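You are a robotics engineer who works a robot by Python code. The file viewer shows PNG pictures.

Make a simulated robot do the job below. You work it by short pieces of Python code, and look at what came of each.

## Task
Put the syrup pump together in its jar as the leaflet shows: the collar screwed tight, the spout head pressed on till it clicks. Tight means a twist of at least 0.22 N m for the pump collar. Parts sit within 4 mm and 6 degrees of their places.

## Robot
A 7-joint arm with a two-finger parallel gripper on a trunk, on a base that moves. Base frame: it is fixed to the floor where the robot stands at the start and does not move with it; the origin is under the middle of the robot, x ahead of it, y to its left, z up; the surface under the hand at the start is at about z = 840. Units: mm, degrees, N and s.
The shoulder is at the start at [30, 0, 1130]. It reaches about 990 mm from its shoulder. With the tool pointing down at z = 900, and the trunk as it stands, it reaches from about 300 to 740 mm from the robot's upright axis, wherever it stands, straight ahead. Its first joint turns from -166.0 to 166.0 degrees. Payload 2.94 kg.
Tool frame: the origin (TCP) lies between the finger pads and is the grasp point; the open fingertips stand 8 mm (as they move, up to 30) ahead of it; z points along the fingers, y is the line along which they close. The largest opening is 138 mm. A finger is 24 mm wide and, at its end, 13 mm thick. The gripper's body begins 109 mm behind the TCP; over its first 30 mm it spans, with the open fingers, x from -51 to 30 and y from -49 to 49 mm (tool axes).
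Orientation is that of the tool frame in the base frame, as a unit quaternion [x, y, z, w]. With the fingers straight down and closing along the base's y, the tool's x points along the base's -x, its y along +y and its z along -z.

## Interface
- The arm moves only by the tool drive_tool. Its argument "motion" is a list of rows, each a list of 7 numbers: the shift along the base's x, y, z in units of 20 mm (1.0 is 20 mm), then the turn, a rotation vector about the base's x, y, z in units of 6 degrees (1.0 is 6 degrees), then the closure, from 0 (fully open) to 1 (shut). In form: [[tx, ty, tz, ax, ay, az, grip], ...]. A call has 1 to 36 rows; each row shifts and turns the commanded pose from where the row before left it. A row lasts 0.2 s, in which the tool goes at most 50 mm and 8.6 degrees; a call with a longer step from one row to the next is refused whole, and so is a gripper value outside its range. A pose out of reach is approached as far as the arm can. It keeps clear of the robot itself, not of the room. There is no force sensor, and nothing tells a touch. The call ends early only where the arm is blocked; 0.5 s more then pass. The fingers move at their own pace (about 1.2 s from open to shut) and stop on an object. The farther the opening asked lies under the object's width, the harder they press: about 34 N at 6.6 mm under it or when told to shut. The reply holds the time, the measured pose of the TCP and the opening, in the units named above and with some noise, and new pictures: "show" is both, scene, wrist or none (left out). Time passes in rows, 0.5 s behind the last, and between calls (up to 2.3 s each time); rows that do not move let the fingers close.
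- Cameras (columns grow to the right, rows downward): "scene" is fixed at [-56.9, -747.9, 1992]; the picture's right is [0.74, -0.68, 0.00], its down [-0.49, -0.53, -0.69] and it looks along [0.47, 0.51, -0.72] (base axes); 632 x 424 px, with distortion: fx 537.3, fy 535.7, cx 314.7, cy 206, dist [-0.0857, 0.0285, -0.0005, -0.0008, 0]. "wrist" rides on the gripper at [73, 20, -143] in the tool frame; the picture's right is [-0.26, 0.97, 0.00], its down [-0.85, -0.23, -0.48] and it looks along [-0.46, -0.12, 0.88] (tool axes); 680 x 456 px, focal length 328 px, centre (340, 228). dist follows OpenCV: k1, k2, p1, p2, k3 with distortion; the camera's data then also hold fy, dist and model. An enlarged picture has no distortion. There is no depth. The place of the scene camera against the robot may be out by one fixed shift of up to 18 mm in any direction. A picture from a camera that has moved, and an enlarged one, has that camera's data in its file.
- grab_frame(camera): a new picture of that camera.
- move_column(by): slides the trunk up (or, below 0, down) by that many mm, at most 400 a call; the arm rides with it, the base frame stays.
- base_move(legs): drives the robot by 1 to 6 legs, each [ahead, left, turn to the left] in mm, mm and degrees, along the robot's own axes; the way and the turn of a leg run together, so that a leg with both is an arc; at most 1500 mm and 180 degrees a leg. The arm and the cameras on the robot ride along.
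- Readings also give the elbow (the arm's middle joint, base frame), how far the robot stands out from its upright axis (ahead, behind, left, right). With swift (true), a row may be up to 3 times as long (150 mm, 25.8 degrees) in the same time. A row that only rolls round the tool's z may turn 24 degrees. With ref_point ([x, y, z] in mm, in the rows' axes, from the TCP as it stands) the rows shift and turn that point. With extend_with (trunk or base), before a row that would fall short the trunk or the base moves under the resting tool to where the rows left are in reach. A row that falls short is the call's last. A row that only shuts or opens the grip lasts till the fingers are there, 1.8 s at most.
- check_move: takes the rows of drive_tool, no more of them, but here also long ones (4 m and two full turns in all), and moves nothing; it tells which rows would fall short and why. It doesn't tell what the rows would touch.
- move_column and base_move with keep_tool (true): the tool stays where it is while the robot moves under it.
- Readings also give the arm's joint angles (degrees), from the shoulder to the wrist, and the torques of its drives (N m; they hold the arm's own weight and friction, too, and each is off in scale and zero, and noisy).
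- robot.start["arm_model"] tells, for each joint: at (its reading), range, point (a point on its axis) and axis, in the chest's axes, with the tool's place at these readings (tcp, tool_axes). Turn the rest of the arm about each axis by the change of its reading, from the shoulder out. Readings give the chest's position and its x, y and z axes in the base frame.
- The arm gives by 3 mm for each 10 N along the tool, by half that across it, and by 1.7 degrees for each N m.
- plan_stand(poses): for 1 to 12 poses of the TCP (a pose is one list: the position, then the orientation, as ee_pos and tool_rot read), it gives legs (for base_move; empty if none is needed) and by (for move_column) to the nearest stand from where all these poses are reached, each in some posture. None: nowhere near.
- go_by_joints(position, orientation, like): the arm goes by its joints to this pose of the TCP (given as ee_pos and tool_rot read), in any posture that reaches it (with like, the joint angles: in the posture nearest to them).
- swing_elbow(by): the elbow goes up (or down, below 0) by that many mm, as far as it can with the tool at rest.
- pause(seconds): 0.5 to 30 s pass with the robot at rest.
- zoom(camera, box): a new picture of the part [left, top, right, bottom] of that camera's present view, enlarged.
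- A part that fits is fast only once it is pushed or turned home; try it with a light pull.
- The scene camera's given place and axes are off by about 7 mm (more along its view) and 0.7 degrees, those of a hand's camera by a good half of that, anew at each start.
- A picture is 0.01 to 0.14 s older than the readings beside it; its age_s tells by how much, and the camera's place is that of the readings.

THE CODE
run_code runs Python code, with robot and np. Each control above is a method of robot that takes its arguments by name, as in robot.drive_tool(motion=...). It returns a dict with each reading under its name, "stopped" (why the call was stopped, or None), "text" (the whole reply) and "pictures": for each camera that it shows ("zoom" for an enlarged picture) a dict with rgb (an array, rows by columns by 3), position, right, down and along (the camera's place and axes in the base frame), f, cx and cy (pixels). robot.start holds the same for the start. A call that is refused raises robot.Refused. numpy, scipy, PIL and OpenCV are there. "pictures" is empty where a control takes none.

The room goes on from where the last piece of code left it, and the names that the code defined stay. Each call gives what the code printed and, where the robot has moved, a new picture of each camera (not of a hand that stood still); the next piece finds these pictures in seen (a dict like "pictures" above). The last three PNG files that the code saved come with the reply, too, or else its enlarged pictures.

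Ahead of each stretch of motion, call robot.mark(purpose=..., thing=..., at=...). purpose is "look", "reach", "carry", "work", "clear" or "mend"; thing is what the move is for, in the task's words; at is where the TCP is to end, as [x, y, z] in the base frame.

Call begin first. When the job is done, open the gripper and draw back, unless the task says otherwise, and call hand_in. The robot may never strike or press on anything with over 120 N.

Request:
begin()

```text
The code runs in /workdir/runs/start0.
clock: 0.0
ee_pos: [309.6, 169.5, 1285.8]
tool_rot: [0.0, 1.0, 0.0, 0.001]
width: 138.1
joint angles: [-26.8, -8.3, 3.8, 93.0, 0.6, 95.2, 30.6]
joint torques: [0.83, -5.51, -0.25, -9.71, -0.03, 0.0, -0.07]
elbow: [12.6, -5.3, 1491.1]
trunk travel left (down, up): [-350.0, 104.0]
robot x, y, heading: [0.9, -1.3, -0.1]
stands out: [361.0, 283.0, 283.0, 283.0]
chest position: [0.8, -0.6, 1131.0]
chest axes: [[1.0, 0.0, 0.0], [0.0, 1.0, 0.0], [0.0, 0.0, 1.0]]
at 0 s; pictures: scene, wrist
```

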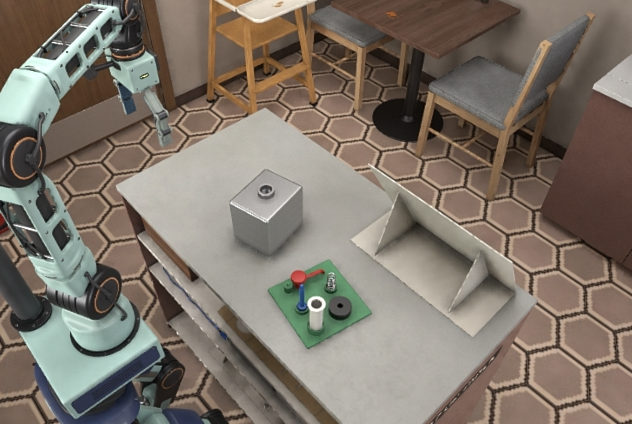

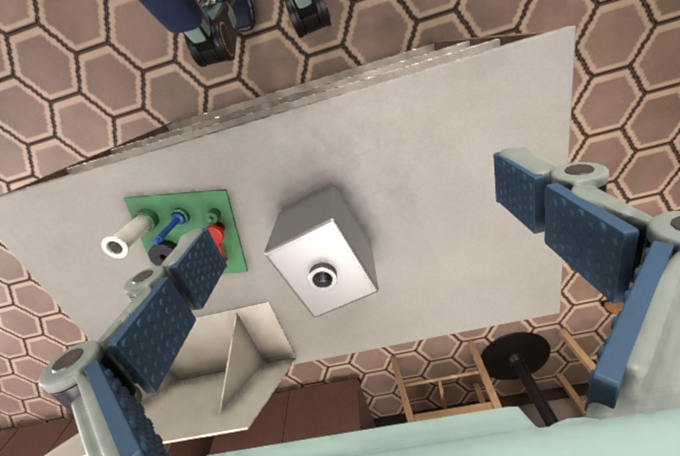

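```python
import numpy as np, json
from PIL import Image
print(robot.start.keys())
print(robot.start['text'])
print(robot.start['arm_model'])
for k,p in robot.start['pictures'].items():
    print(k,{a:b for a,b in p.items() if a!='rgb'})
z1=robot.zoom(camera='scene',box=[260,250,380,355])
z2=robot.zoom(camera='scene',box=[210,155,330,265])
z3=robot.zoom(camera='scene',box=[340,150,530,345])
for z in (z1,z2,z3): print({a:b for a,b in z['pictures']['zoom'].items() if a!='rgb'}, z['pictures']['zoom']['rgb'].shape)
```

```text
dict_keys(['stopped', 'text', 'clock', 'ee_pos', 'tool_rot', 'width', 'joint angles', 'joint torques', 'elbow', 'trunk travel left (down, up)', 'robot x, y, heading', 'stands out', 'chest position', 'chest axes', 'pictures', 'arm_model'])
clock: 0.0
ee_pos: [309.6, 169.5, 1285.8]
tool_rot: [0.0, 1.0, 0.0, 0.001]
width: 138.1
joint angles: [-26.8, -8.3, 3.8, 93.0, 0.6, 95.2, 30.6]
joint torques: [0.83, -5.51, -0.25, -9.71, -0.03, 0.0, -0.07]
elbow: [12.6, -5.3, 1491.1]
trunk travel left (down, up): [-350.0, 104.0]
robot x, y, heading: [0.9, -1.3, -0.1]
stands out: [361.0, 283.0, 283.0, 283.0]
chest position: [0.8, -0.6, 1131.0]
chest axes: [[1.0, 0.0, 0.0], [0.0, 1.0, 0.0], [0.0, 0.0, 1.0]]
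{'at': [-26.76, -8.26, 3.85, 93.0, 0.56, 95.22, 30.62], 'range': [[-164.0, 164.0], [-84.0, 118.0], [-147.0, 147.0], [2.0, 147.0], [-164.0, 164.0], [-115.0, 115.0], [-172.0, 172.0]], 'point': [[30.0, 0.0, -140.0], [30.0, 0.0, 0.0], [16.2, -7.0, 106.9], [12.9, -6.0, 361.2], [106.1, 49.5, 405.5], [310.0, 170.2, 427.2], [310.0, 170.2, 357.2]], 'axis': [[0.0, 0.0, -1.0], [-0.4503, 0.8929, 0.0], [-0.1283, -0.0647, 0.9896], [-0.5086, 0.8609, -0.0096], [0.8569, 0.5073, 0.0914], [-0.5094, 0.8605, 0.0], [0.0003, 0.0002, -1.0]], 'slides': [False, False, False, False, False, False, False], 'tcp': [310.1, 170.3, 155.2], 'tool_axes': [[-1.0, -0.0001, -0.0003], [-0.0001, 1.0, 0.0002], [0.0003, 0.0002, -1.0]]}
scene {'position': array([ -56.9, -747.9, 1992. ]), 'right': array([ 0.7374, -0.6755,  0.    ]), 'down': array([-0.4886, -0.5333, -0.6905]), 'along': array([ 0.4664,  0.5092, -0.7233]), 'f': 537.3, 'cx': 314.7, 'cy': 206.0, 'fy': 535.7, 'dist': array([-0.0857,  0.0285, -0.0005, -0.0008,  0.    ]), 'model': 'radial', 'age_s': 0.083}
wrist {'position': array([ 237.6,  188.8, 1427.2]), 'right': array([0.2618, 0.9651, 0.0012]), 'down': array([ 0.8483, -0.2307,  0.4767]), 'along': array([ 0.4603, -0.1237, -0.8791]), 'f': 327.7, 'cx': 340.0, 'cy': 228.0, 'age_s': 0.07}
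{'position': array([ -56.9, -747.9, 1992. ]), 'right': array([ 0.7374, -0.6755,  0.    ]), 'down': array([-0.4886, -0.5333, -0.6905]), 'along': array([ 0.4664,  0.5092, -0.7233]), 'f': 2124.6, 'cx': 294.4, 'cy': -174.6, 'age_s': 0.083} (421, 632, 3)
{'position': array([ -56.9, -747.9, 1992. ]), 'right': array([ 0.7374, -0.6755,  0.    ]), 'down': array([-0.4886, -0.5333, -0.6905]), 'along': array([ 0.4664,  0.5092, -0.7233]), 'f': 2044.1, 'cx': 486.7, 'cy': 195.1, 'age_s': 0.083} (421, 632, 3)
{'position': array([ -56.9, -747.9, 1992. ]), 'right': array([ 0.7374, -0.6755,  0.    ]), 'down': array([-0.4886, -0.5333, -0.6905]), 'along': array([ 0.4664,  0.5092, -0.7233]), 'f': 1135.9, 'cx': 56.8, 'cy': 120.4, 'age_s': 0.083} (421, 632, 3)
at 0 s; pictures: 002_zoom.png, 003_zoom.png, 004_zoom.png
```

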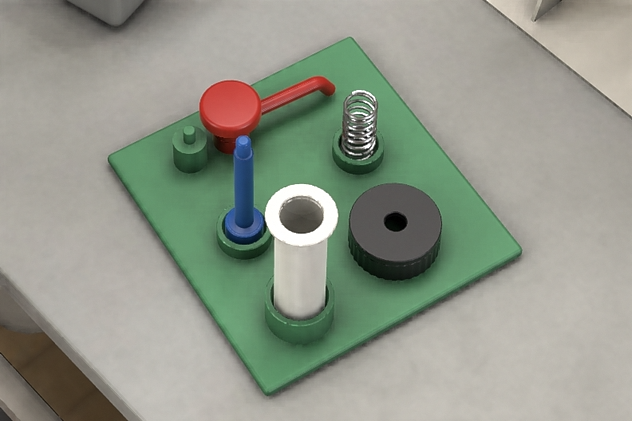

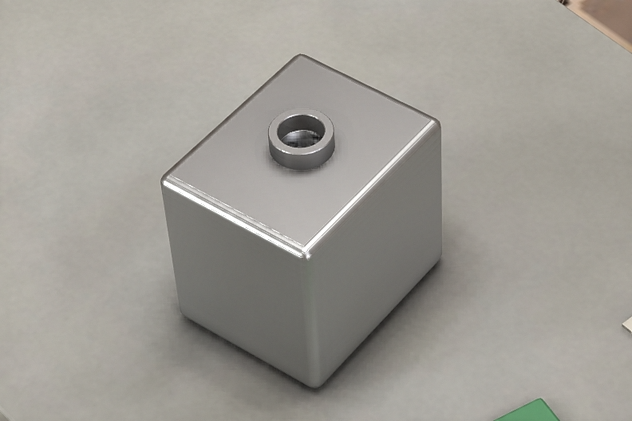

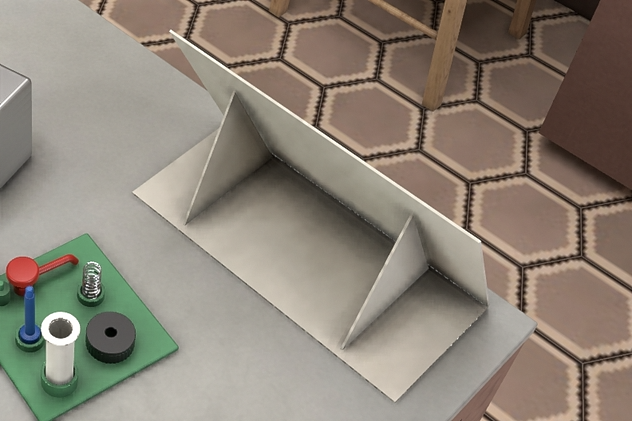

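```python
import cv2
from scipy.spatial.transform import Rotation as R
def ray(p,u,v):
    if 'dist' in p and p.get('dist') is not None:
        K=np.array([[p['f'],0,p['cx']],[0,p.get('fy',p['f']),p['cy']],[0,0,1]])
        x,y=cv2.undistortPoints(np.array([[[u,v]]],float),K,np.array(p['dist']))[0,0]
    else:
        x,y=(u-p['cx'])/p['f'],(v-p['cy'])/p['f']
    d=p['along']+x*p['right']+y*p['down']
    return np.array(p['position'],float),d/np.linalg.norm(d)
def onz(p,u,v,z):
    o,d=ray(p,u,v); return o+d*(z-o[2])/d[2]
def proj(p,X):
    X=np.atleast_2d(X)-p['position']
    c=np.stack([X@p['right'],X@p['down'],X@p['along']],1)
    if 'dist' in p and p.get('dist') is not None:
        K=np.array([[p['f'],0,p['cx']],[0,p.get('fy',p['f']),p['cy']],[0,0,1]])
        return cv2.projectPoints(c,np.zeros(3),np.zeros(3),K,np.array(p['dist']))[0][:,0]
    return np.stack([p['cx']+p['f']*c[:,0]/c[:,2],p['cy']+p['f']*c[:,1]/c[:,2]],1)
def tri(obs):
    A=np.zeros((3,3));b=np.zeros(3);rs=[]
    for p,u,v in obs:
        o,d=ray(p,u,v);M=np.eye(3)-np.outer(d,d);A+=M;b+=M@o;rs.append((o,d))
    X=np.linalg.solve(A,b)
    return X,[float(np.linalg.norm(np.cross(X-o,d))) for o,d in rs]
np.set_printoptions(precision=1,suppress=True,linewidth=160)
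S0=robot.start['pictures']['scene'];W0=robot.start['pictures']['wrist']
Z1,Z2,Z3=[z['pictures']['zoom'] for z in (z1,z2,z3)]
print('table',[onz(S0,*q,840) for q in [(117,186),(265,109),(537,298)]])
print('mat',[onz(Z1,*q,843) for q in [(108,158),(350,37),(522,251),(268,393)]])
print('stand',[onz(Z3,*q,841) for q in [(133,192),(395,401),(488,307)]])
print('jar neck',tri([(Z2,301,130),(W0,322,277)]))
print('jar corners',tri([(Z2,163,182),(W0,333,219)]),tri([(Z2,305,255),(W0,265,252)]),tri([(Z2,441,122),(W0,315,317)]),tri([(Z2,301,54),(W0,378,291)]))
print('body top',tri([(Z1,301,213),(W0,114,246)]))
print('mat corner',tri([(Z1,108,158),(W0,226,190)]),tri([(Z1,350,37),(W0,247,270)]),tri([(Z1,268,393),(W0,124,196)]))
print('stand top', tri([(Z3,171,31),(W0,249,428)]), 'foot',tri([(Z3,133,192),(W0,268,302)]))
w1=robot.zoom(camera='wrist',box=[90,170,260,290])
w2=robot.zoom(camera='wrist',box=[250,175,400,325])
w3=robot.zoom(camera='wrist',box=[40,280,320,456])
```

```text
table [array([291. , 541.5, 840. ]), array([880.9, 540.6, 840. ]), array([ 887. , -568.6,  840. ])]
mat [array([392.6, -77.7, 843. ]), array([ 577.1, -111.9,  843. ]), array([ 539.9, -307.8,  843. ]), array([ 356.6, -273.1,  843. ])]
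stand [array([ 671.2, -102.1,  841. ]), array([ 671. , -520.8,  841. ]), array([ 859.3, -520.7,  841. ])]
jar neck (array([ 530.4,   79.3, 1007.3]), [4.012688739341914, 4.012688739342191])
jar corners (array([443.6, 121.1, 986.5]), [6.375031739918069, 6.375031739917941]) (array([471.6,   1.8, 988. ]), [5.783582334051914, 5.7835823340522134]) (array([622.1,  36.9, 988.1]), [6.2556698687815215, 6.255669868781781]) (array([592.5, 157. , 990.3]), [6.16261455511541, 6.162614555115489])
body top (array([ 410.7, -248.7,  959.1]), [5.46027500177504, 5.4602750017750115])
mat corner (array([398.9, -78.7, 845.8]), [6.941903807144584, 6.941903807144652]) (array([ 581.3, -112.5,  847.5]), [5.833242855617089, 5.833242855617063]) (array([ 361.5, -273.5,  844.1]), [4.997184291452687, 4.997184291452672])
stand top (array([ 721.2, -100.5, 1104.1]), [7.6326091921754164, 7.632609192175358]) foot (array([ 676.2, -101.9,  846.1]), [7.0679720752869954, 7.067972075286954])
at 0 s; pictures: 005_zoom.png, 006_zoom.png, 007_zoom.png
```

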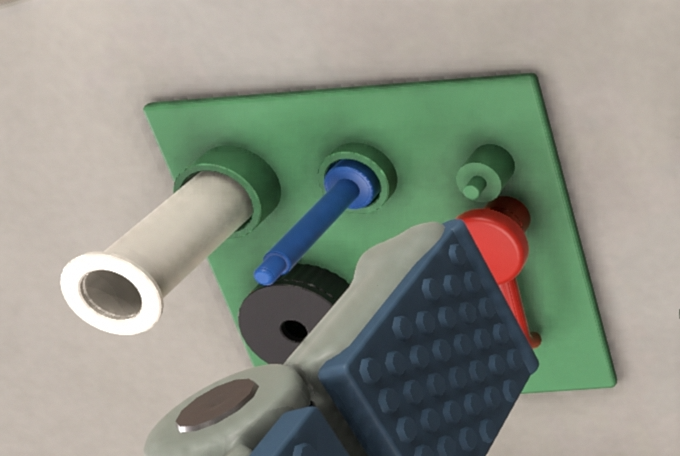

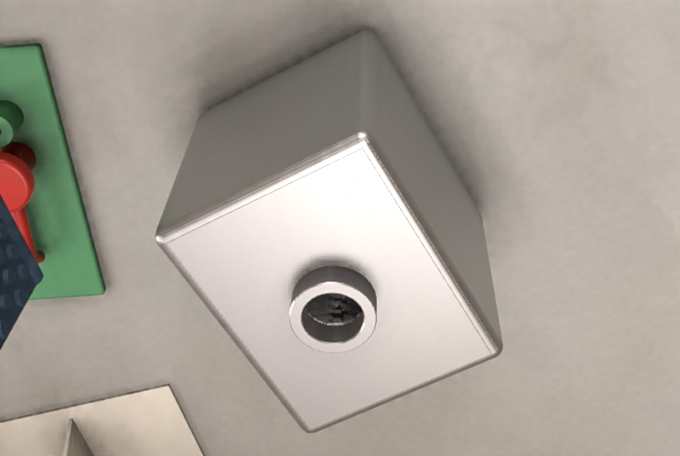

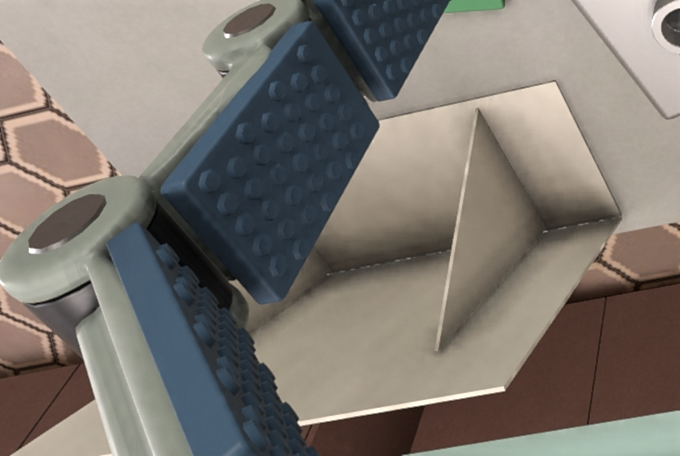

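```python
from scipy.optimize import minimize, least_squares
AM=robot.start['arm_model']
q0=np.array(AM['at']);RG=np.array(AM['range']);PT=np.array(AM['point']);AX=np.array(AM['axis']);AX=AX/np.linalg.norm(AX,axis=1)[:,None]
T0=np.array(AM['tcp']);R0=R.from_matrix(np.array(AM['tool_axes']).T).as_matrix()
def fk(q,chest=np.array([0.8,-0.6,1131.]),pts=False):
    Rm=np.eye(3);t=np.zeros(3);P=[]
    for i in range(7):
        P.append(Rm@PT[i]+t+chest)
        Ri=R.from_rotvec(AX[i]*np.radians(q[i]-q0[i])).as_matrix()
        t=Rm@(PT[i]-Ri@PT[i])+t;Rm=Rm@Ri
    if pts: return Rm@T0+t+chest,Rm@R0,P
    return Rm@T0+t+chest,Rm@R0
Rs=R.from_quat(robot.start['tool_rot']).as_matrix();ps=np.array(robot.start['ee_pos'])
CP=Rs.T@(W0['position']-ps);CR=Rs.T@np.stack([W0['right'],W0['down'],W0['along']],1)
print(CP,CR*100)
def camof(p,Rm):
    C=Rm@CR
    return dict(position=p+Rm@CP,right=C[:,0],down=C[:,1],along=C[:,2],f=327.7,cx=340.,cy=228.)
free=np.ones((456,680),np.uint8)
for poly in ([(207,228),(226,265),(195,310),(160,390),(160,456),(70,456),(38,380),(125,280),(165,265)],[(495,152),(580,163),(680,210),(680,400),(590,405),(600,300),(545,232),(500,205)],[(160,456),(520,408),(680,400),(680,456)]):
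    cv2.fillPoly(free,[np.array(poly)],0)
from scipy.ndimage import distance_transform_edt as edt, map_coordinates
big=np.zeros((456+1200,680+1200),np.uint8);big[600:-600,600:-600]=free
SD=edt(big)-edt(1-big)
def sd(uv): return map_coordinates(SD,[np.clip(uv[:,1]+600,0,1655),np.clip(uv[:,0]+600,0,1879)],order=1)
LP=np.array([[862+(721-862)*s,y,845+(1104-845)*s] for s in np.linspace(0,1,4) for y in np.linspace(-100,-520,6)])
nL=np.array([259,0,141.]);nL/=np.linalg.norm(nL);cL=LP.mean(0)
def boarddist(X):
    e=np.array([-141,0,259.]);L=np.linalg.norm(e);e/=L
    d=X-np.array([862,0,845.]);s=np.clip(d@e,0,L);y=np.clip(X[1],-520,-100)
    return np.linalg.norm(X-(np.array([862,y,845.])+s*e))
def cost(x,by,dz,info=False):
    p,Rm,P=fk(x,np.array([0.8,-0.6+by,1131.+dz]),True);c=camof(p,Rm)
    d=c['position']-cL;ang=np.degrees(np.arccos(d@nL/np.linalg.norm(d)))
    dep=(LP-c['position'])@c['along']
    if dep.min()<20: return 1e4-dep.min()
    s=sd(proj(c,LP))
    cl=min(boarddist(X) for X in [p+Rm@np.array([0,a,b]) for a in(-85,0,85) for b in (10,-60,-120)]+[P[3],P[5],(P[3]+P[5])/2,c['position']])
    if info: return p,R.from_matrix(Rm).as_quat(),ang,s.min(),cl,c['position']
    return ang+0.01*np.sum(np.minimum(s-8,0)**2)+0.05*min(cl-75,0)**2
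rng=np.random.default_rng(0);sol={}
for by,dz in [(0,0),(0,100),(-200,100)]:
    best=[]
    for k in range(10):
        x=np.array([20,55,0,25,0,70,rng.uniform(-170,170)])+rng.normal(0,12,7)
        b=RG+np.array([6,-6]);b[3,0]=18
        r=minimize(cost,np.clip(x,b[:,0],b[:,1]),args=(by,dz),bounds=b,method='L-BFGS-B',options=dict(maxiter=80,eps=1e-3))
        best.append((r.fun,r.x))
    best.sort(key=lambda a:a[0]);sol[(by,dz)]=best
    for f,x in best[:3]: print(by,dz,round(f,1),x,cost(x,by,dz,True))
```

```text
[  71.7   19.3 -141.5] [[-26.2 -84.9 -45.9]
 [ 96.5 -23.1 -12.4]
 [ -0.1 -47.5  88. ]]
0 0 64.2 [   4.4   63.7   21.    18.   -54.1   77.9 -152.6] (array([ 804.9, -162.7, 1145.3]), array([ 0.9, -0.2,  0.2,  0.2]), np.float64(64.15110817561718), np.float64(6.869317040671127), np.float64(78.78429512360579), array([ 802.3, -117.5, 1298.6]))
0 0 64.6 [   4.7   58.3  -15.1   18.   -12.    73.4 -166. ] (array([ 793.6, -215. , 1201.2]), array([ 0.9, -0.2,  0.3,  0.2]), np.float64(64.39844067988534), np.float64(4.578349887468297), np.float64(117.86456112299483), array([ 782.2, -179.5, 1356.6]))
0 0 64.8 [   3.3   58.6   -5.4   18.1  -28.    74.9 -160.1] (array([ 793.7, -201.1, 1204.8]), array([ 0.9, -0.2,  0.3,  0.2]), np.float64(64.7230858467591), np.float64(6.744393472724141), np.float64(120.87367551943474), array([ 784.2, -153.4, 1357.1]))
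0 100 56.8 [  9.3  69.9 -18.4  18.    7.7  60.1 138.1] (array([ 844.6, -223.3, 1149.8]), array([0.9, 0.2, 0.2, 0.2]), np.float64(56.73439638260027), np.float64(6.541801432386253), np.float64(83.8876189403869), array([ 839.8, -161. , 1296.9]))
0 100 59.9 [  5.4  64.5 -12.8  18.    4.   64.5 140.3] (array([ 848.6, -145.8, 1212.2]), array([0.9, 0.3, 0.2, 0.2]), np.float64(59.813372593290474), np.float64(5.6448869779195405), np.float64(118.67819604155245), array([ 836.5,  -91.7, 1362.1]))
0 100 61.9 [  5.3  63.1 -26.9  18.   -0.4  75.3 139.1] (array([ 778.2, -245.2, 1239. ]), array([0.9, 0.2, 0.1, 0.3]), np.float64(61.78863874955848), np.float64(5.761500033674952), np.float64(82.86205137891513), array([ 804.9, -155.4, 1368.5]))
-200 100 57.0 [ -4.7  60.6 -17.   18.    3.8  61.7 166. ] (array([ 870.4, -227.2, 1281.7]), array([0.9, 0.1, 0.3, 0.1]), np.float64(56.99006773608007), np.float64(6.093353619996492), np.float64(202.0192811256256), array([ 836.3, -196.7, 1434.9]))
-200 100 57.8 [ 12.8  64.5  13.9  18.   -5.4  75.5 135.5] (array([ 808. , -308.5, 1188.3]), array([0.9, 0.3, 0.2, 0. ]), np.float64(57.77287037716979), np.float64(5.913479528611985), np.float64(74.77763935750055), array([ 815.6, -292.5, 1347.2]))
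-200 100 57.8 [ 10.8  64.2   1.5  18.    6.4  75.5 133.6] (array([ 808.1, -308. , 1188.4]), array([0.9, 0.3, 0.2, 0. ]), np.float64(57.76150911958403), np.float64(5.633979096796555), np.float64(74.77838234260149), array([ 815.7, -291.6, 1347.2]))
at 0 s; pictures: none, as the robot has not moved
```

```python
def cost2(x):
    p,Rm=fk(x,np.array([0.8,-0.6,1231.]))
    return cost(x,0,100)+0.05*min(p[2]-1180,0)**2
b=RG+np.array([8,-8]);b[3,0]=20
out=[]
for k in range(8):
    x=sol[(0,100)][0][1]+rng.normal(0,6,7)
    r=minimize(cost2,np.clip(x,b[:,0],b[:,1]),bounds=b,method='SLSQP',options=dict(maxiter=200,eps=1e-2));out.append((r.fun,r.x))
out.sort(key=lambda a:a[0])
for f,x in out[:4]: print(round(f,1),x,cost(x,0,100,True))
qL=out[0][1];pL,RL=fk(qL,np.array([0.8,-0.6,1231.]))
print(RL*100, R.from_matrix(RL@Rs.T).as_rotvec(degrees=True))
print(proj(camof(pL,RL),LP[[0,5,18,23]]))
```

```text
57.7 [ 11.7  66.4 -12.4  20.    6.   59.6 135.9] (array([ 842.3, -229.9, 1179.6]), array([0.9, 0.2, 0.2, 0.2]), np.float64(57.66149406100943), np.float64(5.792515570947068), np.float64(97.6889206549546), array([ 831., -174., 1329.]))
57.7 [  9.1  66.9 -22.4  20.   13.6  60.2 135.6] (array([ 842. , -226.1, 1179.7]), array([0.9, 0.2, 0.2, 0.2]), np.float64(57.65331414716919), np.float64(5.214343480193518), np.float64(97.00262137749802), array([ 832.9, -166.3, 1327.6]))
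58.9 [  4.8  62.  -32.   20.   25.   57.2 146.6] (array([ 866.7, -184.1, 1272. ]), array([0.9, 0.2, 0.3, 0.2]), np.float64(58.79691154997483), np.float64(5.8227980783949524), np.float64(186.28112241662933), array([ 831.2, -140.2, 1421.5]))
58.9 [  3.   62.1 -31.9  20.   19.4  58.4 153.7] (array([ 862.5, -178.3, 1268.6]), array([0.9, 0.1, 0.3, 0.2]), np.float64(58.88232473291064), np.float64(6.06624481314302), np.float64(184.44715058796444), array([ 832.5, -130.9, 1418.2]))
[[ 77.4  36.1  52.1]
 [ 53.6 -81.1 -23.4]
 [ 33.8  46.  -82.1]] [  36.6  -29.4 -144.4]
[[159.4 196.9]
 [426.4 242.3]
 [ 37.1 408.2]
 [565.1 392.9]]
at 0 s; pictures: none, as the robot has not moved
```

```python
from scipy.spatial.transform import Slerp
from scipy.interpolate import CubicSpline, PchipInterpolator
ST=dict(p=ps.copy(),R=Rs.copy(),g=0.0)
LOG=[]
def g_of(w): return float(np.clip(1-w/138.,0,1))
def mkrows(poses,grips,p=None,Rm=None):
    p=ST['p'].copy() if p is None else p;Rm=ST['R'].copy() if Rm is None else Rm
    rows=[]
    for (pn,Rn),g in zip(poses,grips):
        rows.append([float(a) for a in (*((pn-p)/20),*(R.from_matrix(Rn@Rm.T).as_rotvec(degrees=True)/6),g)]);p=pn;Rm=Rn
    return rows
def plan(wps,Rn=None,g=None,v=42.,w=7.8,rot=(0,1),gr=(0,1),rv=None,nmin=2,ease=0.6,round_=0):
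    """smooth path through waypoints; turn spread over the part rot of the path, grip over the part gr"""
    P=np.array([ST['p']]+[np.array(a,float) for a in wps])
    seg=np.maximum(np.linalg.norm(np.diff(P,axis=0),axis=1),1e-6);s=np.r_[0,np.cumsum(seg)]/seg.sum()
    f=PchipInterpolator(s,P)
    Rn=ST['R'] if Rn is None else Rn
    rv=R.from_matrix(Rn@ST['R'].T).as_rotvec(degrees=True) if rv is None else np.array(rv,float)
    g=ST['g'] if g is None else g
    for n in range(nmin,200):
        t=np.arange(n+1)/n;u=(1-ease)*t+ease*(3*t*t-2*t**3)
        X=f(u);a=np.clip((u-rot[0])/(rot[1]-rot[0]),0,1)
        if np.linalg.norm(np.diff(X,axis=0),axis=1).max()<=v and np.diff(a).max()*np.linalg.norm(rv)<=w: break
    gg=ST['g']+(g-ST['g'])*np.clip((u-gr[0])/(gr[1]-gr[0]),0,1)
    return [(X[i],R.from_rotvec(rv*a[i],degrees=True).as_matrix()@ST['R']) for i in range(1,n+1)],list(gg[1:])
def brief(r):
    print('stopped',r['stopped'],'t',r['clock'],'pos',np.array(r['ee_pos']),'cmd',ST['p'],'w',r['width'],'rot err',R.from_matrix(R.from_quat(r['tool_rot']).as_matrix()@ST['R'].T).as_rotvec(degrees=True),'\n q',r['joint angles'],'tau',r['joint torques'])
def run(poses,grips,show='none',quiet=False):
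    for i in range(0,len(poses),36):
        rows=mkrows(poses[i:i+36],grips[i:i+36])
        r=robot.drive_tool(motion=rows,show=show) if show!='none' else robot.drive_tool(motion=rows)
        ST['p'],ST['R']=poses[i:i+36][-1][0].copy(),poses[i:i+36][-1][1].copy();ST['g']=float(grips[i:i+36][-1])
        LOG.append((dict(ST),r))
        if r['stopped']:
            print(r['text']);break
    if not quiet: brief(r)
    return r
def chk(poses,grips):
    print(robot.check_move(motion=mkrows(poses[:36],grips[:36]))['text'])
robot.mark(purpose='look',thing='leaflet',at=[842,-228,1185])
r=robot.move_column(by=100);print(r['text'])
ST['p']=np.array(r['ee_pos'])
pl=plan([[840,-228,1185]],RL,v=48,w=8.4,ease=0.4)
print(len(pl[0]));chk(*pl)
```

```text
clock: 1.8
ee_pos: [310.1, 169.8, 1383.5]
tool_rot: [0.0, 1.0, 0.0, 0.001]
width: 138.1
joint angles: [-26.8, -8.3, 3.8, 92.8, 0.5, 95.4, 30.6]
joint torques: [0.81, -5.35, -0.26, -10.11, -0.03, 0.13, -0.07]
elbow: [12.3, -5.1, 1590.3]
trunk travel left (down, up): [-450.0, 4.0]
robot x, y, heading: [0.9, -1.3, -0.1]
stands out: [361.0, 283.0, 283.0, 283.0]
chest position: [-0.2, 1.2, 1228.7]
chest axes: [[1.0, 0.0, 0.0], [0.0, 1.0, -0.0001], [0.0, 0.0001, 1.0]]
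22
every row is in reach
at 2 s; pictures: scene, wrist
```

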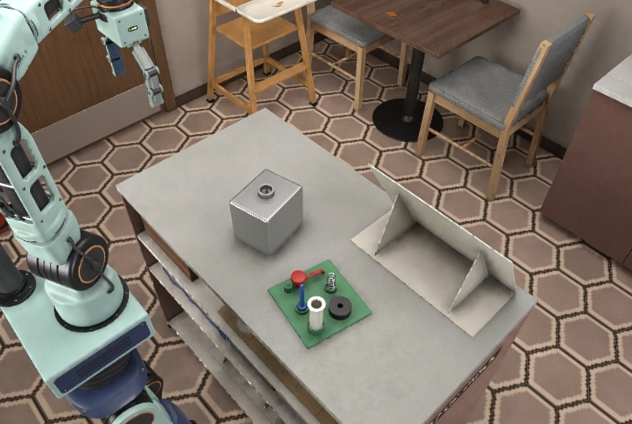

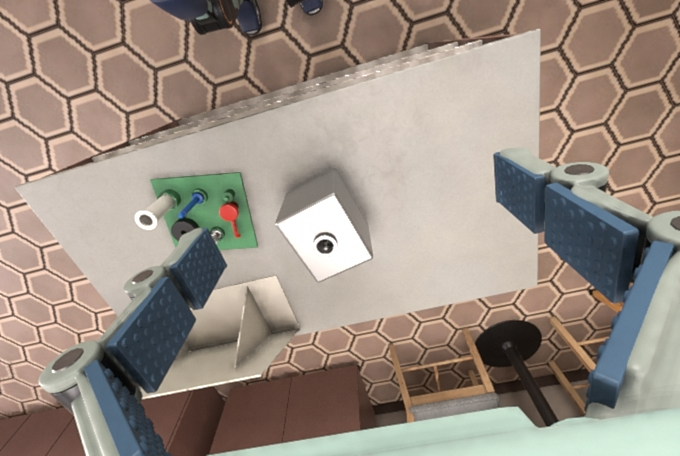

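```python
PICS={}
def zm(name,cam,box):
    r=robot.zoom(camera=cam,box=[float(b) for b in box]);p=dict(r['pictures']['zoom']);p['ee']=r.get('ee_pos');p['rot']=r.get('tool_rot');p['cam']=cam;PICS[name]=p;return p
def full(name,cam):
    r=robot.grab_frame(camera=cam);p=dict(r['pictures'][cam]);p['ee']=r.get('ee_pos');p['rot']=r.get('tool_rot');p['cam']=cam;PICS[name]=p;return p
PICS.update(S0=S0,W0=W0,Z1=Z1,Z2=Z2,Z3=Z3,w1=w1['pictures']['zoom'],w2=w2['pictures']['zoom'])
full('B','wrist');zm('Bmat','wrist',[125,160,275,260]);zm('Bjar','wrist',[250,165,400,290])
print({a:b for a,b in PICS['Bmat'].items() if a!='rgb'})
r=run(*pl)
full('L','wrist')
Image.fromarray(PICS['Bmat']['rgb']).save('a.png')
```

```text
{'position': array([ 236.5,  189.8, 1526.8]), 'right': array([0.3, 1. , 0. ]), 'down': array([ 0.8, -0.2,  0.5]), 'along': array([ 0.5, -0.1, -0.9]), 'f': 1485.7, 'cx': 974.7, 'cy': 309.6, 'age_s': 0.076, 'ee': None, 'rot': None, 'cam': 'wrist'}
stopped None t 6.7 pos [ 839.  -227.8 1184.7] cmd [ 840. -228. 1185.] w 138.1 rot err [ 0.  -0.2  0.1] 
 q [7.6, 65.8, -32.7, 22.6, 26.7, 59.9, 131.5] tau [0.24, -21.91, -1.84, -9.43, -0.07, -1.39, -0.1]
at 7 s; pictures: scene, wrist, a.png
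```

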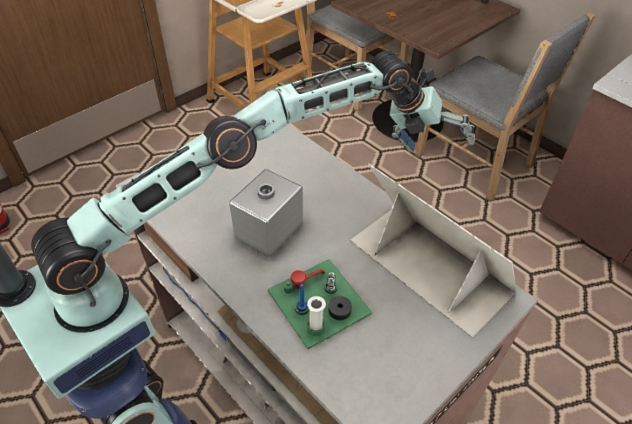

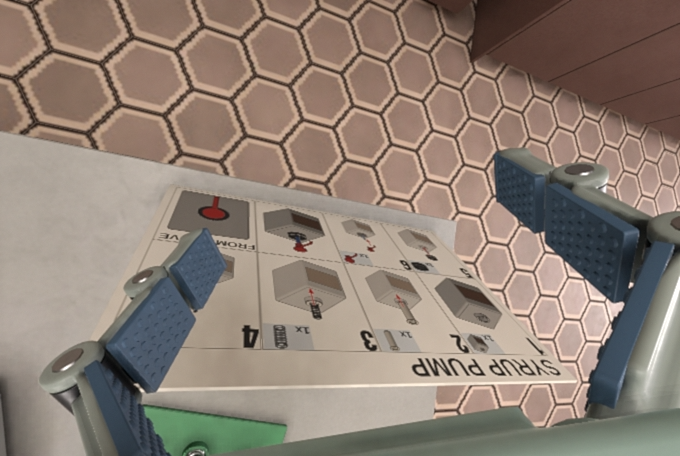

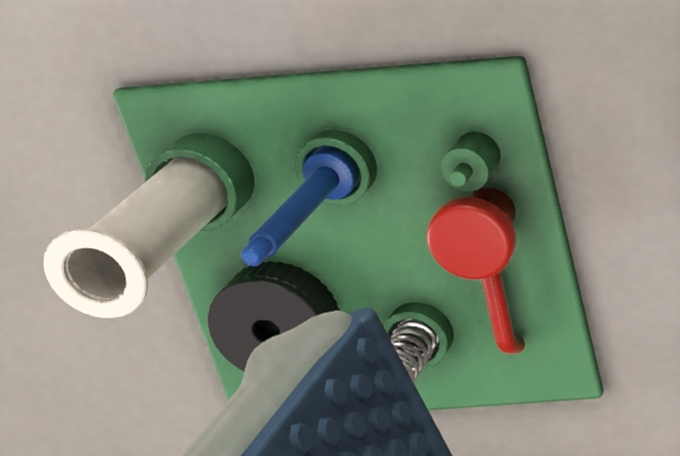

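```python
def mosaic(tag,x0,x1,y0,y1):
    T=[]
    for u in np.arange(x0,x1,100):
        for v in np.arange(y0,y1,66):
            T.append(zm(f'{tag}_{u}_{v}','wrist',[u,v,min(u+114,680),min(v+76,456)]))
    return T
def rectify(base,tiles,corners,Wd=1680,Ht=1200):
    H=cv2.getPerspectiveTransform(np.float32([[0,0],[Wd,0],[Wd,Ht],[0,Ht]]),np.float32(corners))
    out=cv2.warpPerspective(base['rgb'],H,(Wd,Ht),flags=cv2.WARP_INVERSE_MAP|cv2.INTER_CUBIC)
    for t in tiles:
        k=t['f']/base['f'];A=np.array([[k,0,t['cx']-k*base['cx']],[0,k,t['cy']-k*base['cy']],[0,0,1]])
        im=cv2.warpPerspective(t['rgb'],A@H,(Wd,Ht),flags=cv2.WARP_INVERSE_MAP|cv2.INTER_CUBIC)
        m=np.zeros(t['rgb'].shape[:2],np.uint8);m[5:-5,5:-5]=1
        m=cv2.warpPerspective(m,A@H,(Wd,Ht),flags=cv2.WARP_INVERSE_MAP|cv2.INTER_NEAREST)>0
        out[m]=im[m]
    return out
TL=mosaic('L',90,580,180,385)
im=rectify(PICS['L'],TL,[(577,382),(62,389),(172,185),(453,221)])
Image.fromarray(im).save('leaf.png')
```

```text
at 7 s; pictures: leaf.png
```

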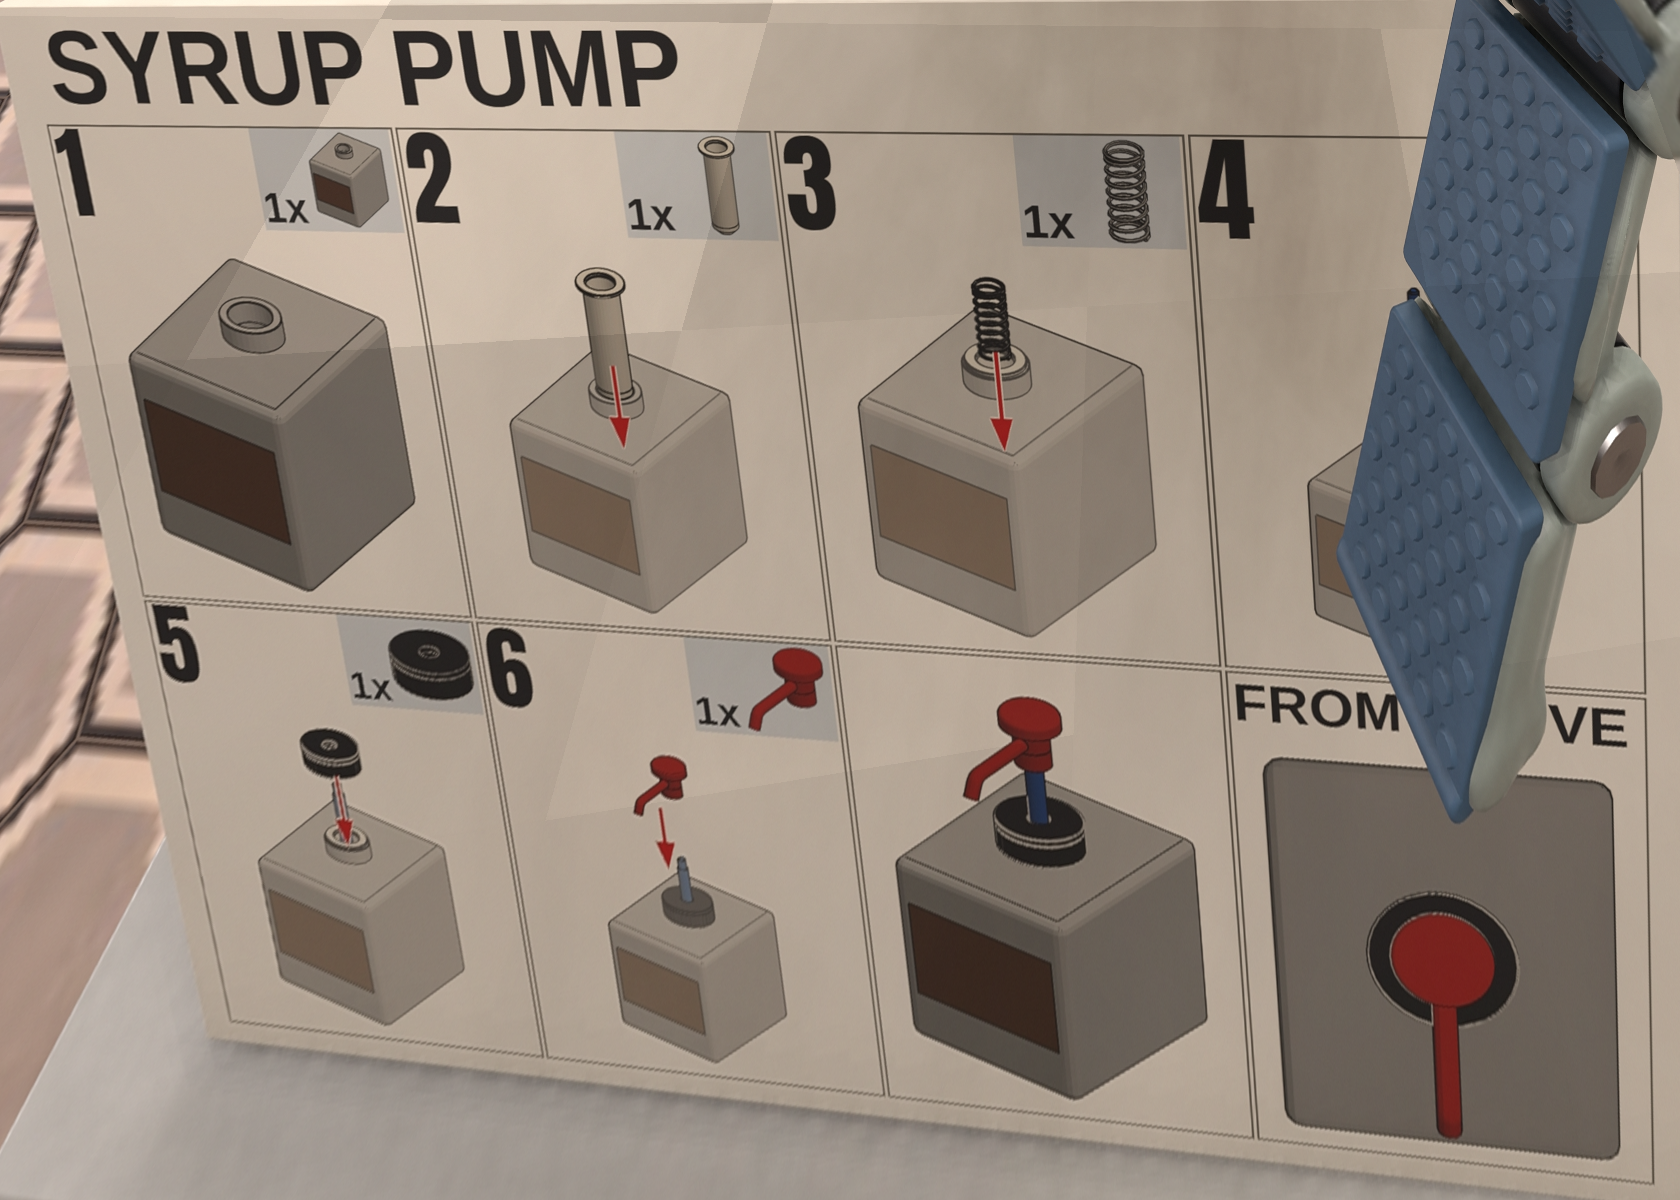

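```python
PICS['L']['ee']=r['ee_pos'];print(robot.grab_frame(camera='wrist').keys())
zm('fL','wrist',[140,215,290,315]);zm('fR','wrist',[450,140,600,240])
TC=dict(position=CP,right=CR[:,0],down=CR[:,1],along=CR[:,2],f=327.7,cx=340.,cy=228.)
for y in(-69,69):
    print(proj(TC,np.array([[12,y,8],[-12,y,8],[12,y,-30],[-12,y,-30.]])))
for n in('fL','fR'): print({a:b for a,b in PICS[n].items() if a in('f','cx','cy')})
def up(p,box=None,k=2,grid=50):
    im=p['rgb'] if isinstance(p,dict) else p
    if box is None: box=[0,0,im.shape[1],im.shape[0]]
    x0,y0,x1,y1=[int(b) for b in box];im=cv2.resize(im[y0:y1,x0:x1],None,fx=k,fy=k,interpolation=cv2.INTER_CUBIC).copy()
    if grid:
        for u in range((x0+grid-1)//grid*grid,x1,grid):
            X=int((u-x0+.5)*k);cv2.line(im,(X,0),(X,8),(255,255,0),1);cv2.putText(im,str(u),(X+2,18),0,0.4,(255,255,0),1)
        for v in range((y0+grid-1)//grid*grid,y1,grid):
            Y=int((v-y0+.5)*k);cv2.line(im,(0,Y),(8,Y),(255,255,0),1);cv2.putText(im,str(v),(10,Y+4),0,0.4,(255,255,0),1)
    return im
def save(im,n): Image.fromarray(im).save(n+'.png')
save(up(PICS['fL']),'a');save(up(PICS['fR']),'b')
zm('Sg','scene',[385,75,490,165]);save(up(PICS['Sg']),'c')
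```

```text
dict_keys(['stopped', 'text', 'taken', 'pictures'])
[[205.6 228.1]
 [225.2 265. ]
 [172.7 271.5]
 [199.2 313.5]]
[[476.1 159.8]
 [479.6 205.2]
 [514.4 190.3]
 [515.4 244.7]]
{'f': 1485.7, 'cx': 906.7, 'cy': 60.3}
{'f': 1485.7, 'cx': -498.7, 'cy': 400.3}
at 7 s; pictures: a.png, b.png, c.png
```

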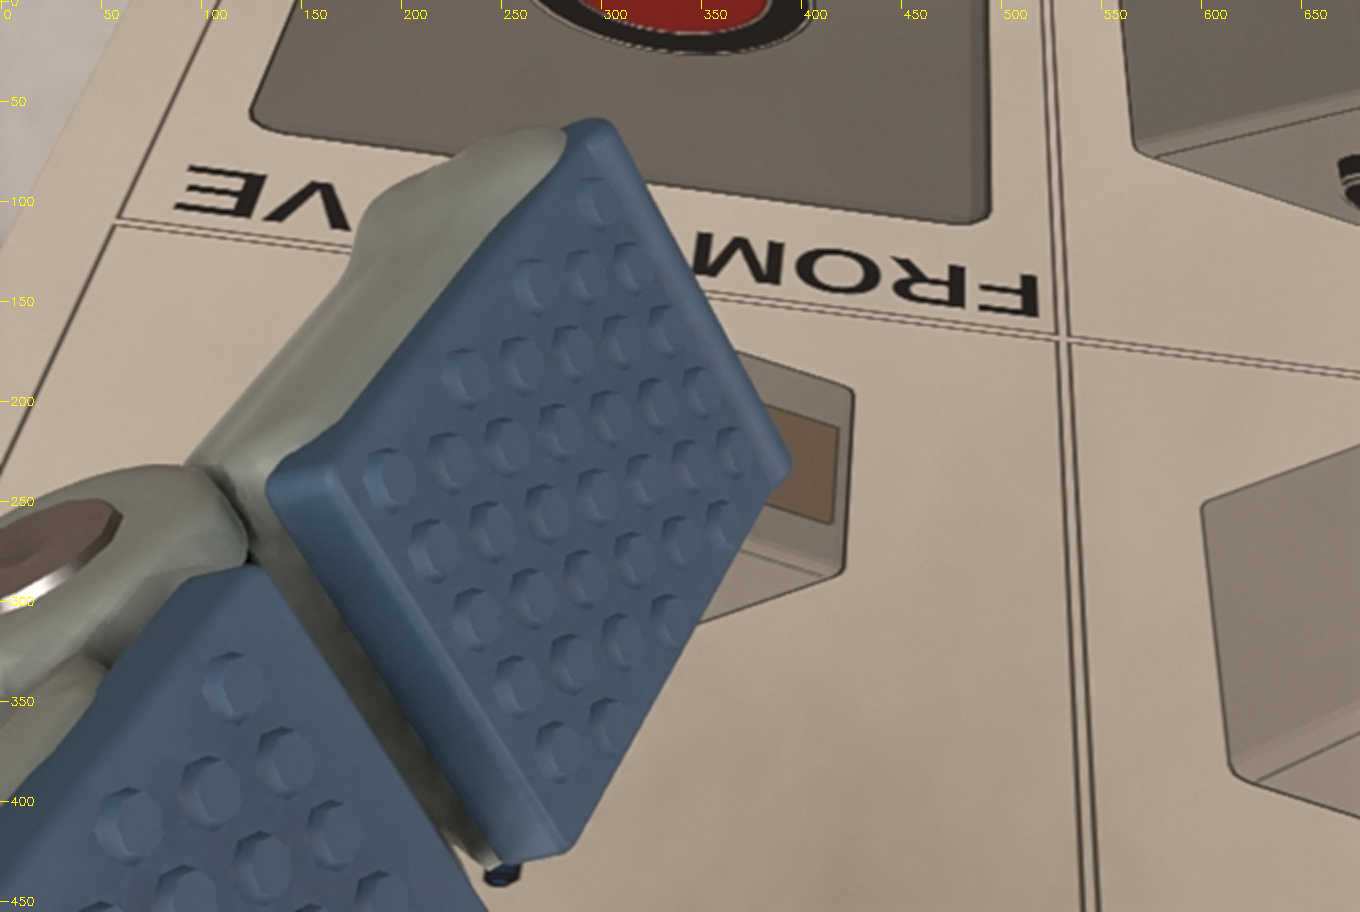

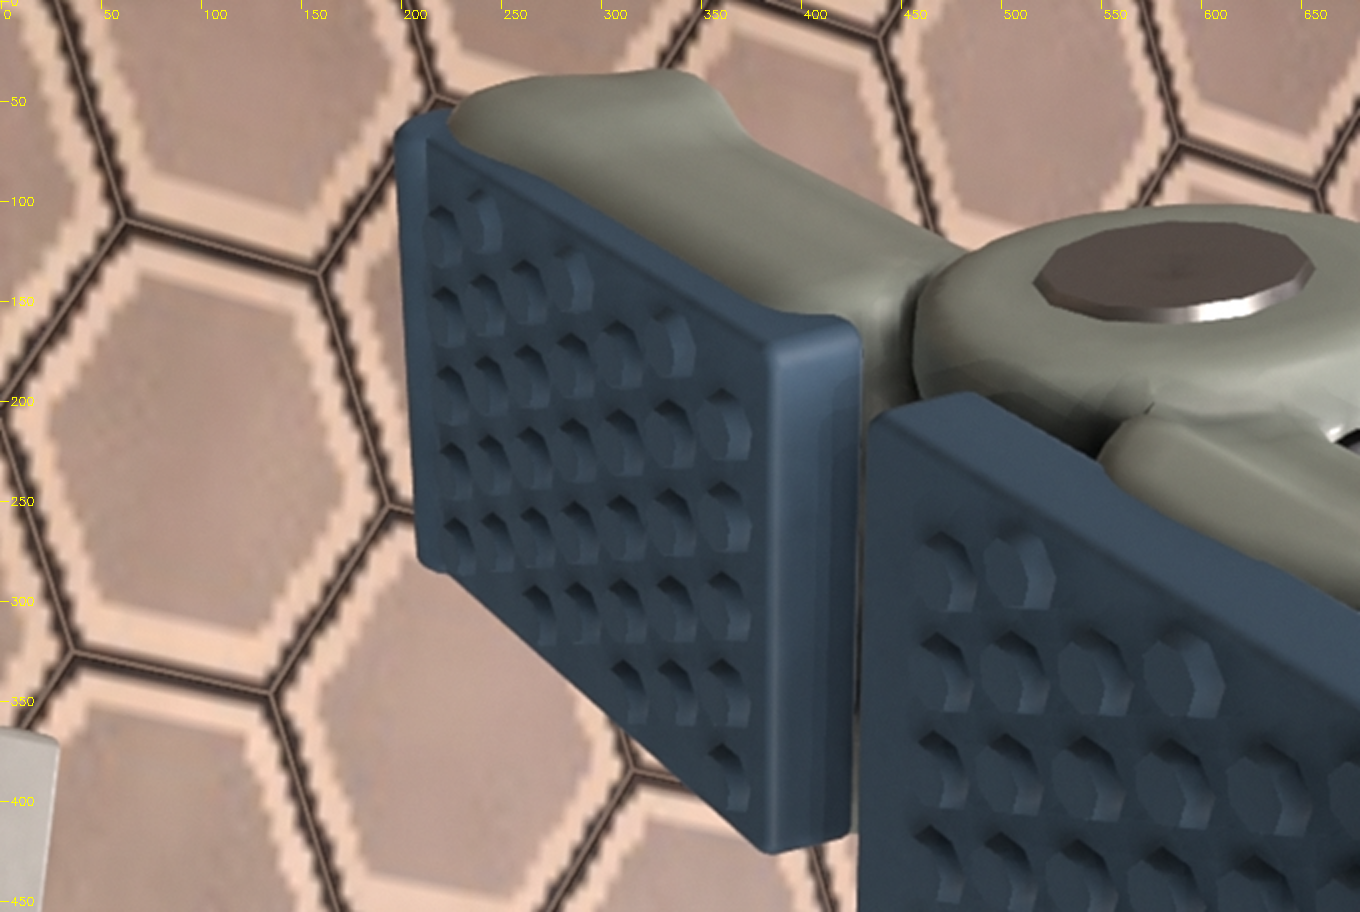

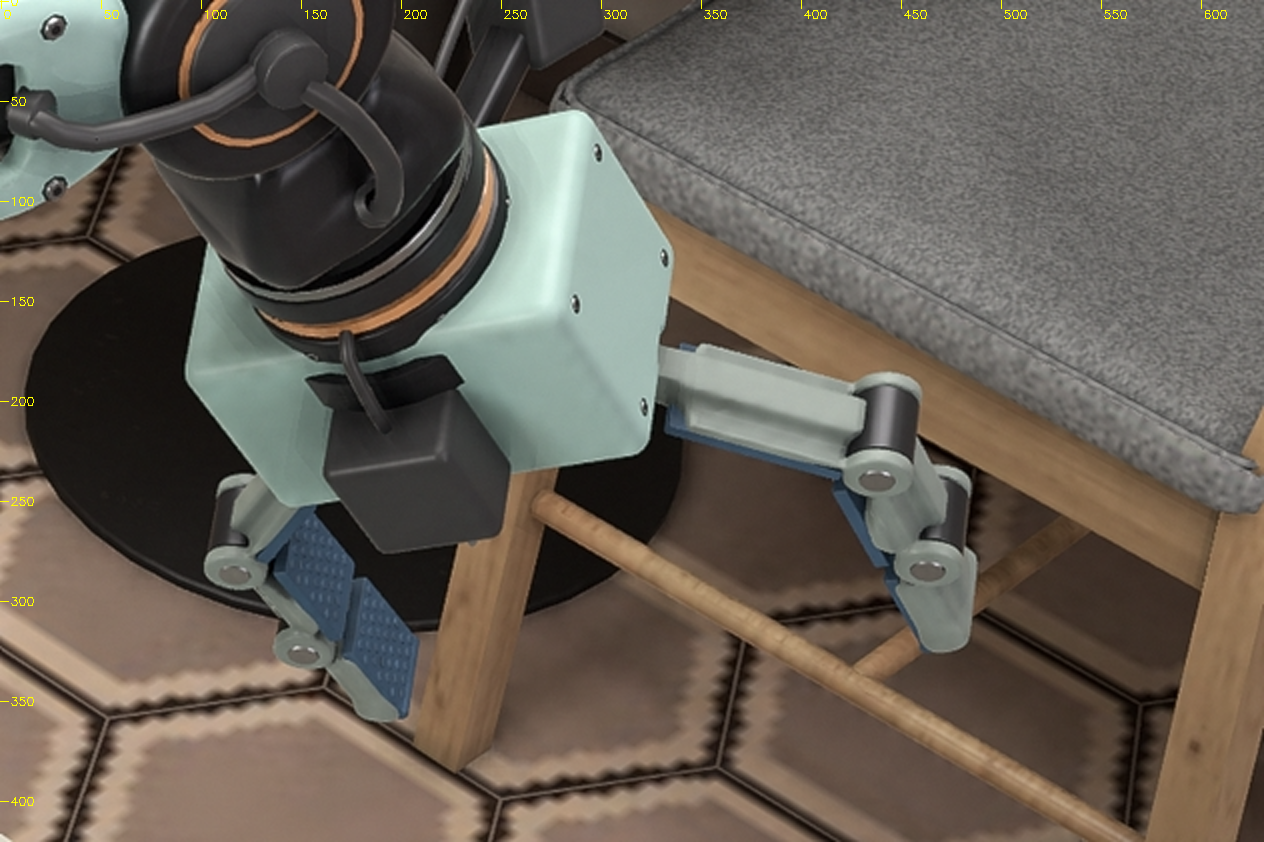

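```python
def norm(p,u,v): return np.array([(u-p['cx'])/p['f'],(v-p['cy'])/p['f']])
ob=[('fL',303,60,(1,-1,0)),('fL',396,234,(-1,-1,0)),('fL',163,236,(1,-1,1)),('fL',283,425,(-1,-1,1)),
    ('fR',198,64,(1,1,0)),('fR',208,282,(-1,1,0)),('fR',384,175,(1,1,1)),('fR',384,427,(-1,1,1))]
def res(x):
    C=R.from_rotvec(x[3:6],degrees=True).as_matrix()@CR;o=CP+x[:3];e=[]
    for n,u,v,(a,b,c) in ob:
        X=np.array([a*x[9]/2,b*(x[6] if c==0 else x[8])/2,8-c*x[7]]);d=C.T@(X-o)
        e+=list((d[:2]/d[2]-norm(PICS[n],u,v))*1485.7/2)
    return np.r_[e,x[:3]/3,x[3:6]/0.3,(x[9]-24)/0.5]
s=least_squares(res,[0,0,0,0,0,0,138,35,138,24]);print(s.x,s.fun)
```

```text
[ -0.6  -4.1   1.9   0.   -0.1   0.3 143.5  33.1 146.5  24.4] [ 0.2  0.7 -0.2 -0.5 -0.1 -0.9  0.   0.5 -0.5  0.9  0.5 -0.9  0.4 -0.2 -0.4  0.4 -0.2 -1.4  0.6  0.  -0.3  1.1  0.9]
at 7 s; pictures: none, as the robot has not moved
```

```python
def Rd(yaw):
    x=np.array([np.cos(np.radians(yaw)),np.sin(np.radians(yaw)),0]);z=np.array([0,0,-1.])
    return np.stack([x,np.cross(z,x),z],1)
def meas(r): return np.array(r['ee_pos']),R.from_quat(r['tool_rot']).as_matrix()
Rb=Rd(70)
Rmid=Slerp([0,1],R.from_matrix([RL,Rb]))(0.28).as_matrix()
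pm=np.array([755,-232,1195.])
c=camof(pm,Rmid);print(c['position'],proj(c,np.array([[770,-150,1020],[622,37,988],[592,157,988],[622,37,840],[592,157,840],[411,-249,959.]])))
pl=plan([pm],Rmid,g=g_of(64),v=25);print(len(pl[0]));chk(*pl)
```

```text
[ 759.3 -178.6 1345.6] [[ 208.7  148.5]
 [ -84.2  223.2]
 [-323.5  203.4]
 [  24.9  205.8]
 [-112.3  191.6]
 [ 188.6  460.8]]
5
every row is in reach
at 7 s; pictures: scene, wrist
```

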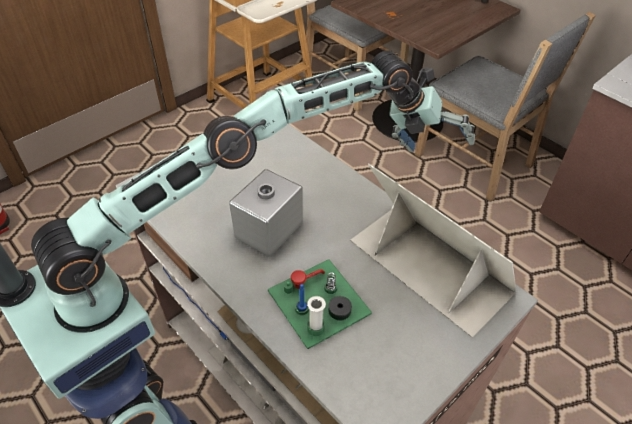

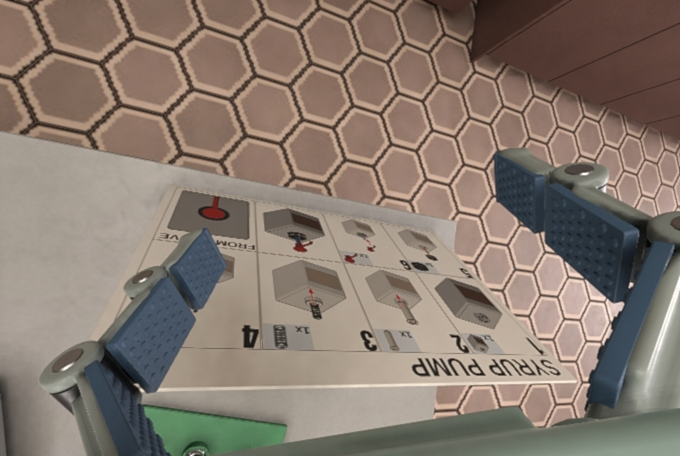

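```python
def Rt(yaw,zx,zy):
    z=np.array([zx,zy,-np.sqrt(1-zx*zx-zy*zy)]);ax=np.cross([0,0,-1.],z);n=np.linalg.norm(ax)
    return (R.from_rotvec(ax/n*np.arcsin(n)).as_matrix() if n>0 else np.eye(3))@Rd(yaw)
for yaw,zx,zy,pm in [(35,.38,0,(760,-215,1195)),(35,.36,0.05,(755,-205,1195)),(30,.38,0.0,(765,-205,1195))]:
    Rmid=Rt(yaw,zx,zy);pm=np.array(pm,float)
    c=camof(pm,Rmid);print(c['position'],proj(c,np.array([[770,-150,1020],[622,37,988],[592,157,988],[622,37,840],[592,157,840],[411,-249,959.]])).ravel())
    pl=plan([pm],Rmid,g=g_of(64),v=25);print(len(pl[0]));chk(*pl)
```

```text
[ 770.8 -189.7 1352.5] [ 257.6  174.3   38.3  255.3 -104.5  249.1  116.9  234.4   21.9  229.4  256.8  466.4]
5
every row is in reach
[ 768.9 -187.4 1353.3] [279.4 171.6  71.4 247.2 -55.6 238.7 143.2 228.9  56.  222.5 273.2 459.3]
5
every row is in reach
[ 777.6 -185.9 1353.2] [270.5 188.4  68.7 282.7 -61.1 286.6 139.4 255.1  50.8 257.2 291.1 474. ]
4
every row is in reach
at 7 s; pictures: scene, wrist
```

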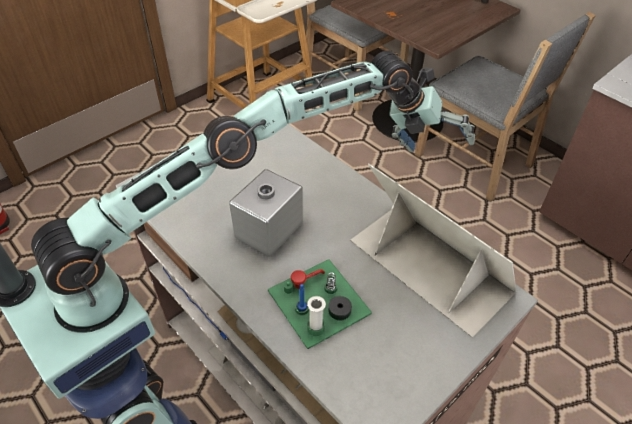

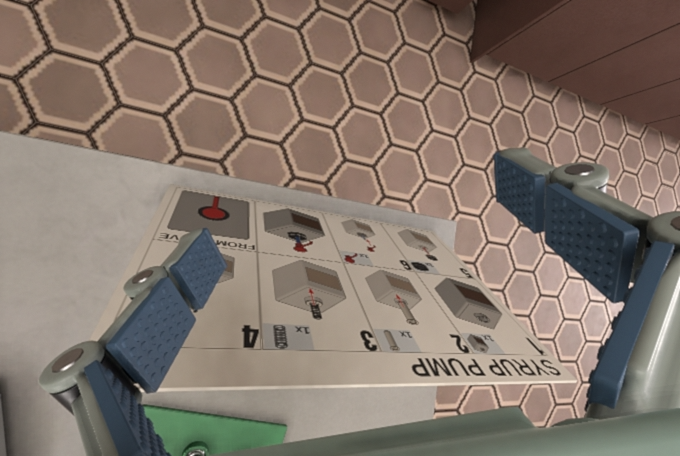

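```python
robot.mark(purpose='reach',thing='pump body',at=[411,-249,985])
r=run(*plan([[755,-212,1195]],Rt(36,.36,0.04),v=25))
def snap(name,r):
    p=full(name,'wrist');p['ee'],p['Rm']=meas(r);p['q']=r['joint angles'];p['cmd']=(ST['p'].copy(),ST['R'].copy());p['w']=r['width'];return p
snap('M',r)
a=zm('M4','wrist',[195,125,365,275]);b=zm('Mj','wrist',[0,180,170,330])
save(up(a['rgb'][::-1,::-1].copy(),grid=0),'a');save(up(b),'b')
```

```text
stopped None t 8.2 pos [ 755.  -210.1 1197.6] cmd [ 755. -212. 1195.] w 138.1 rot err [ 0.2 -0.2  0.1] 
 q [12.7, 56.7, -24.2, 32.5, 31.7, 75.0, 117.3] tau [1.19, -20.17, -1.37, -10.26, 0.24, -0.63, 0.0]
at 8 s; pictures: scene, wrist, a.png, b.png
```

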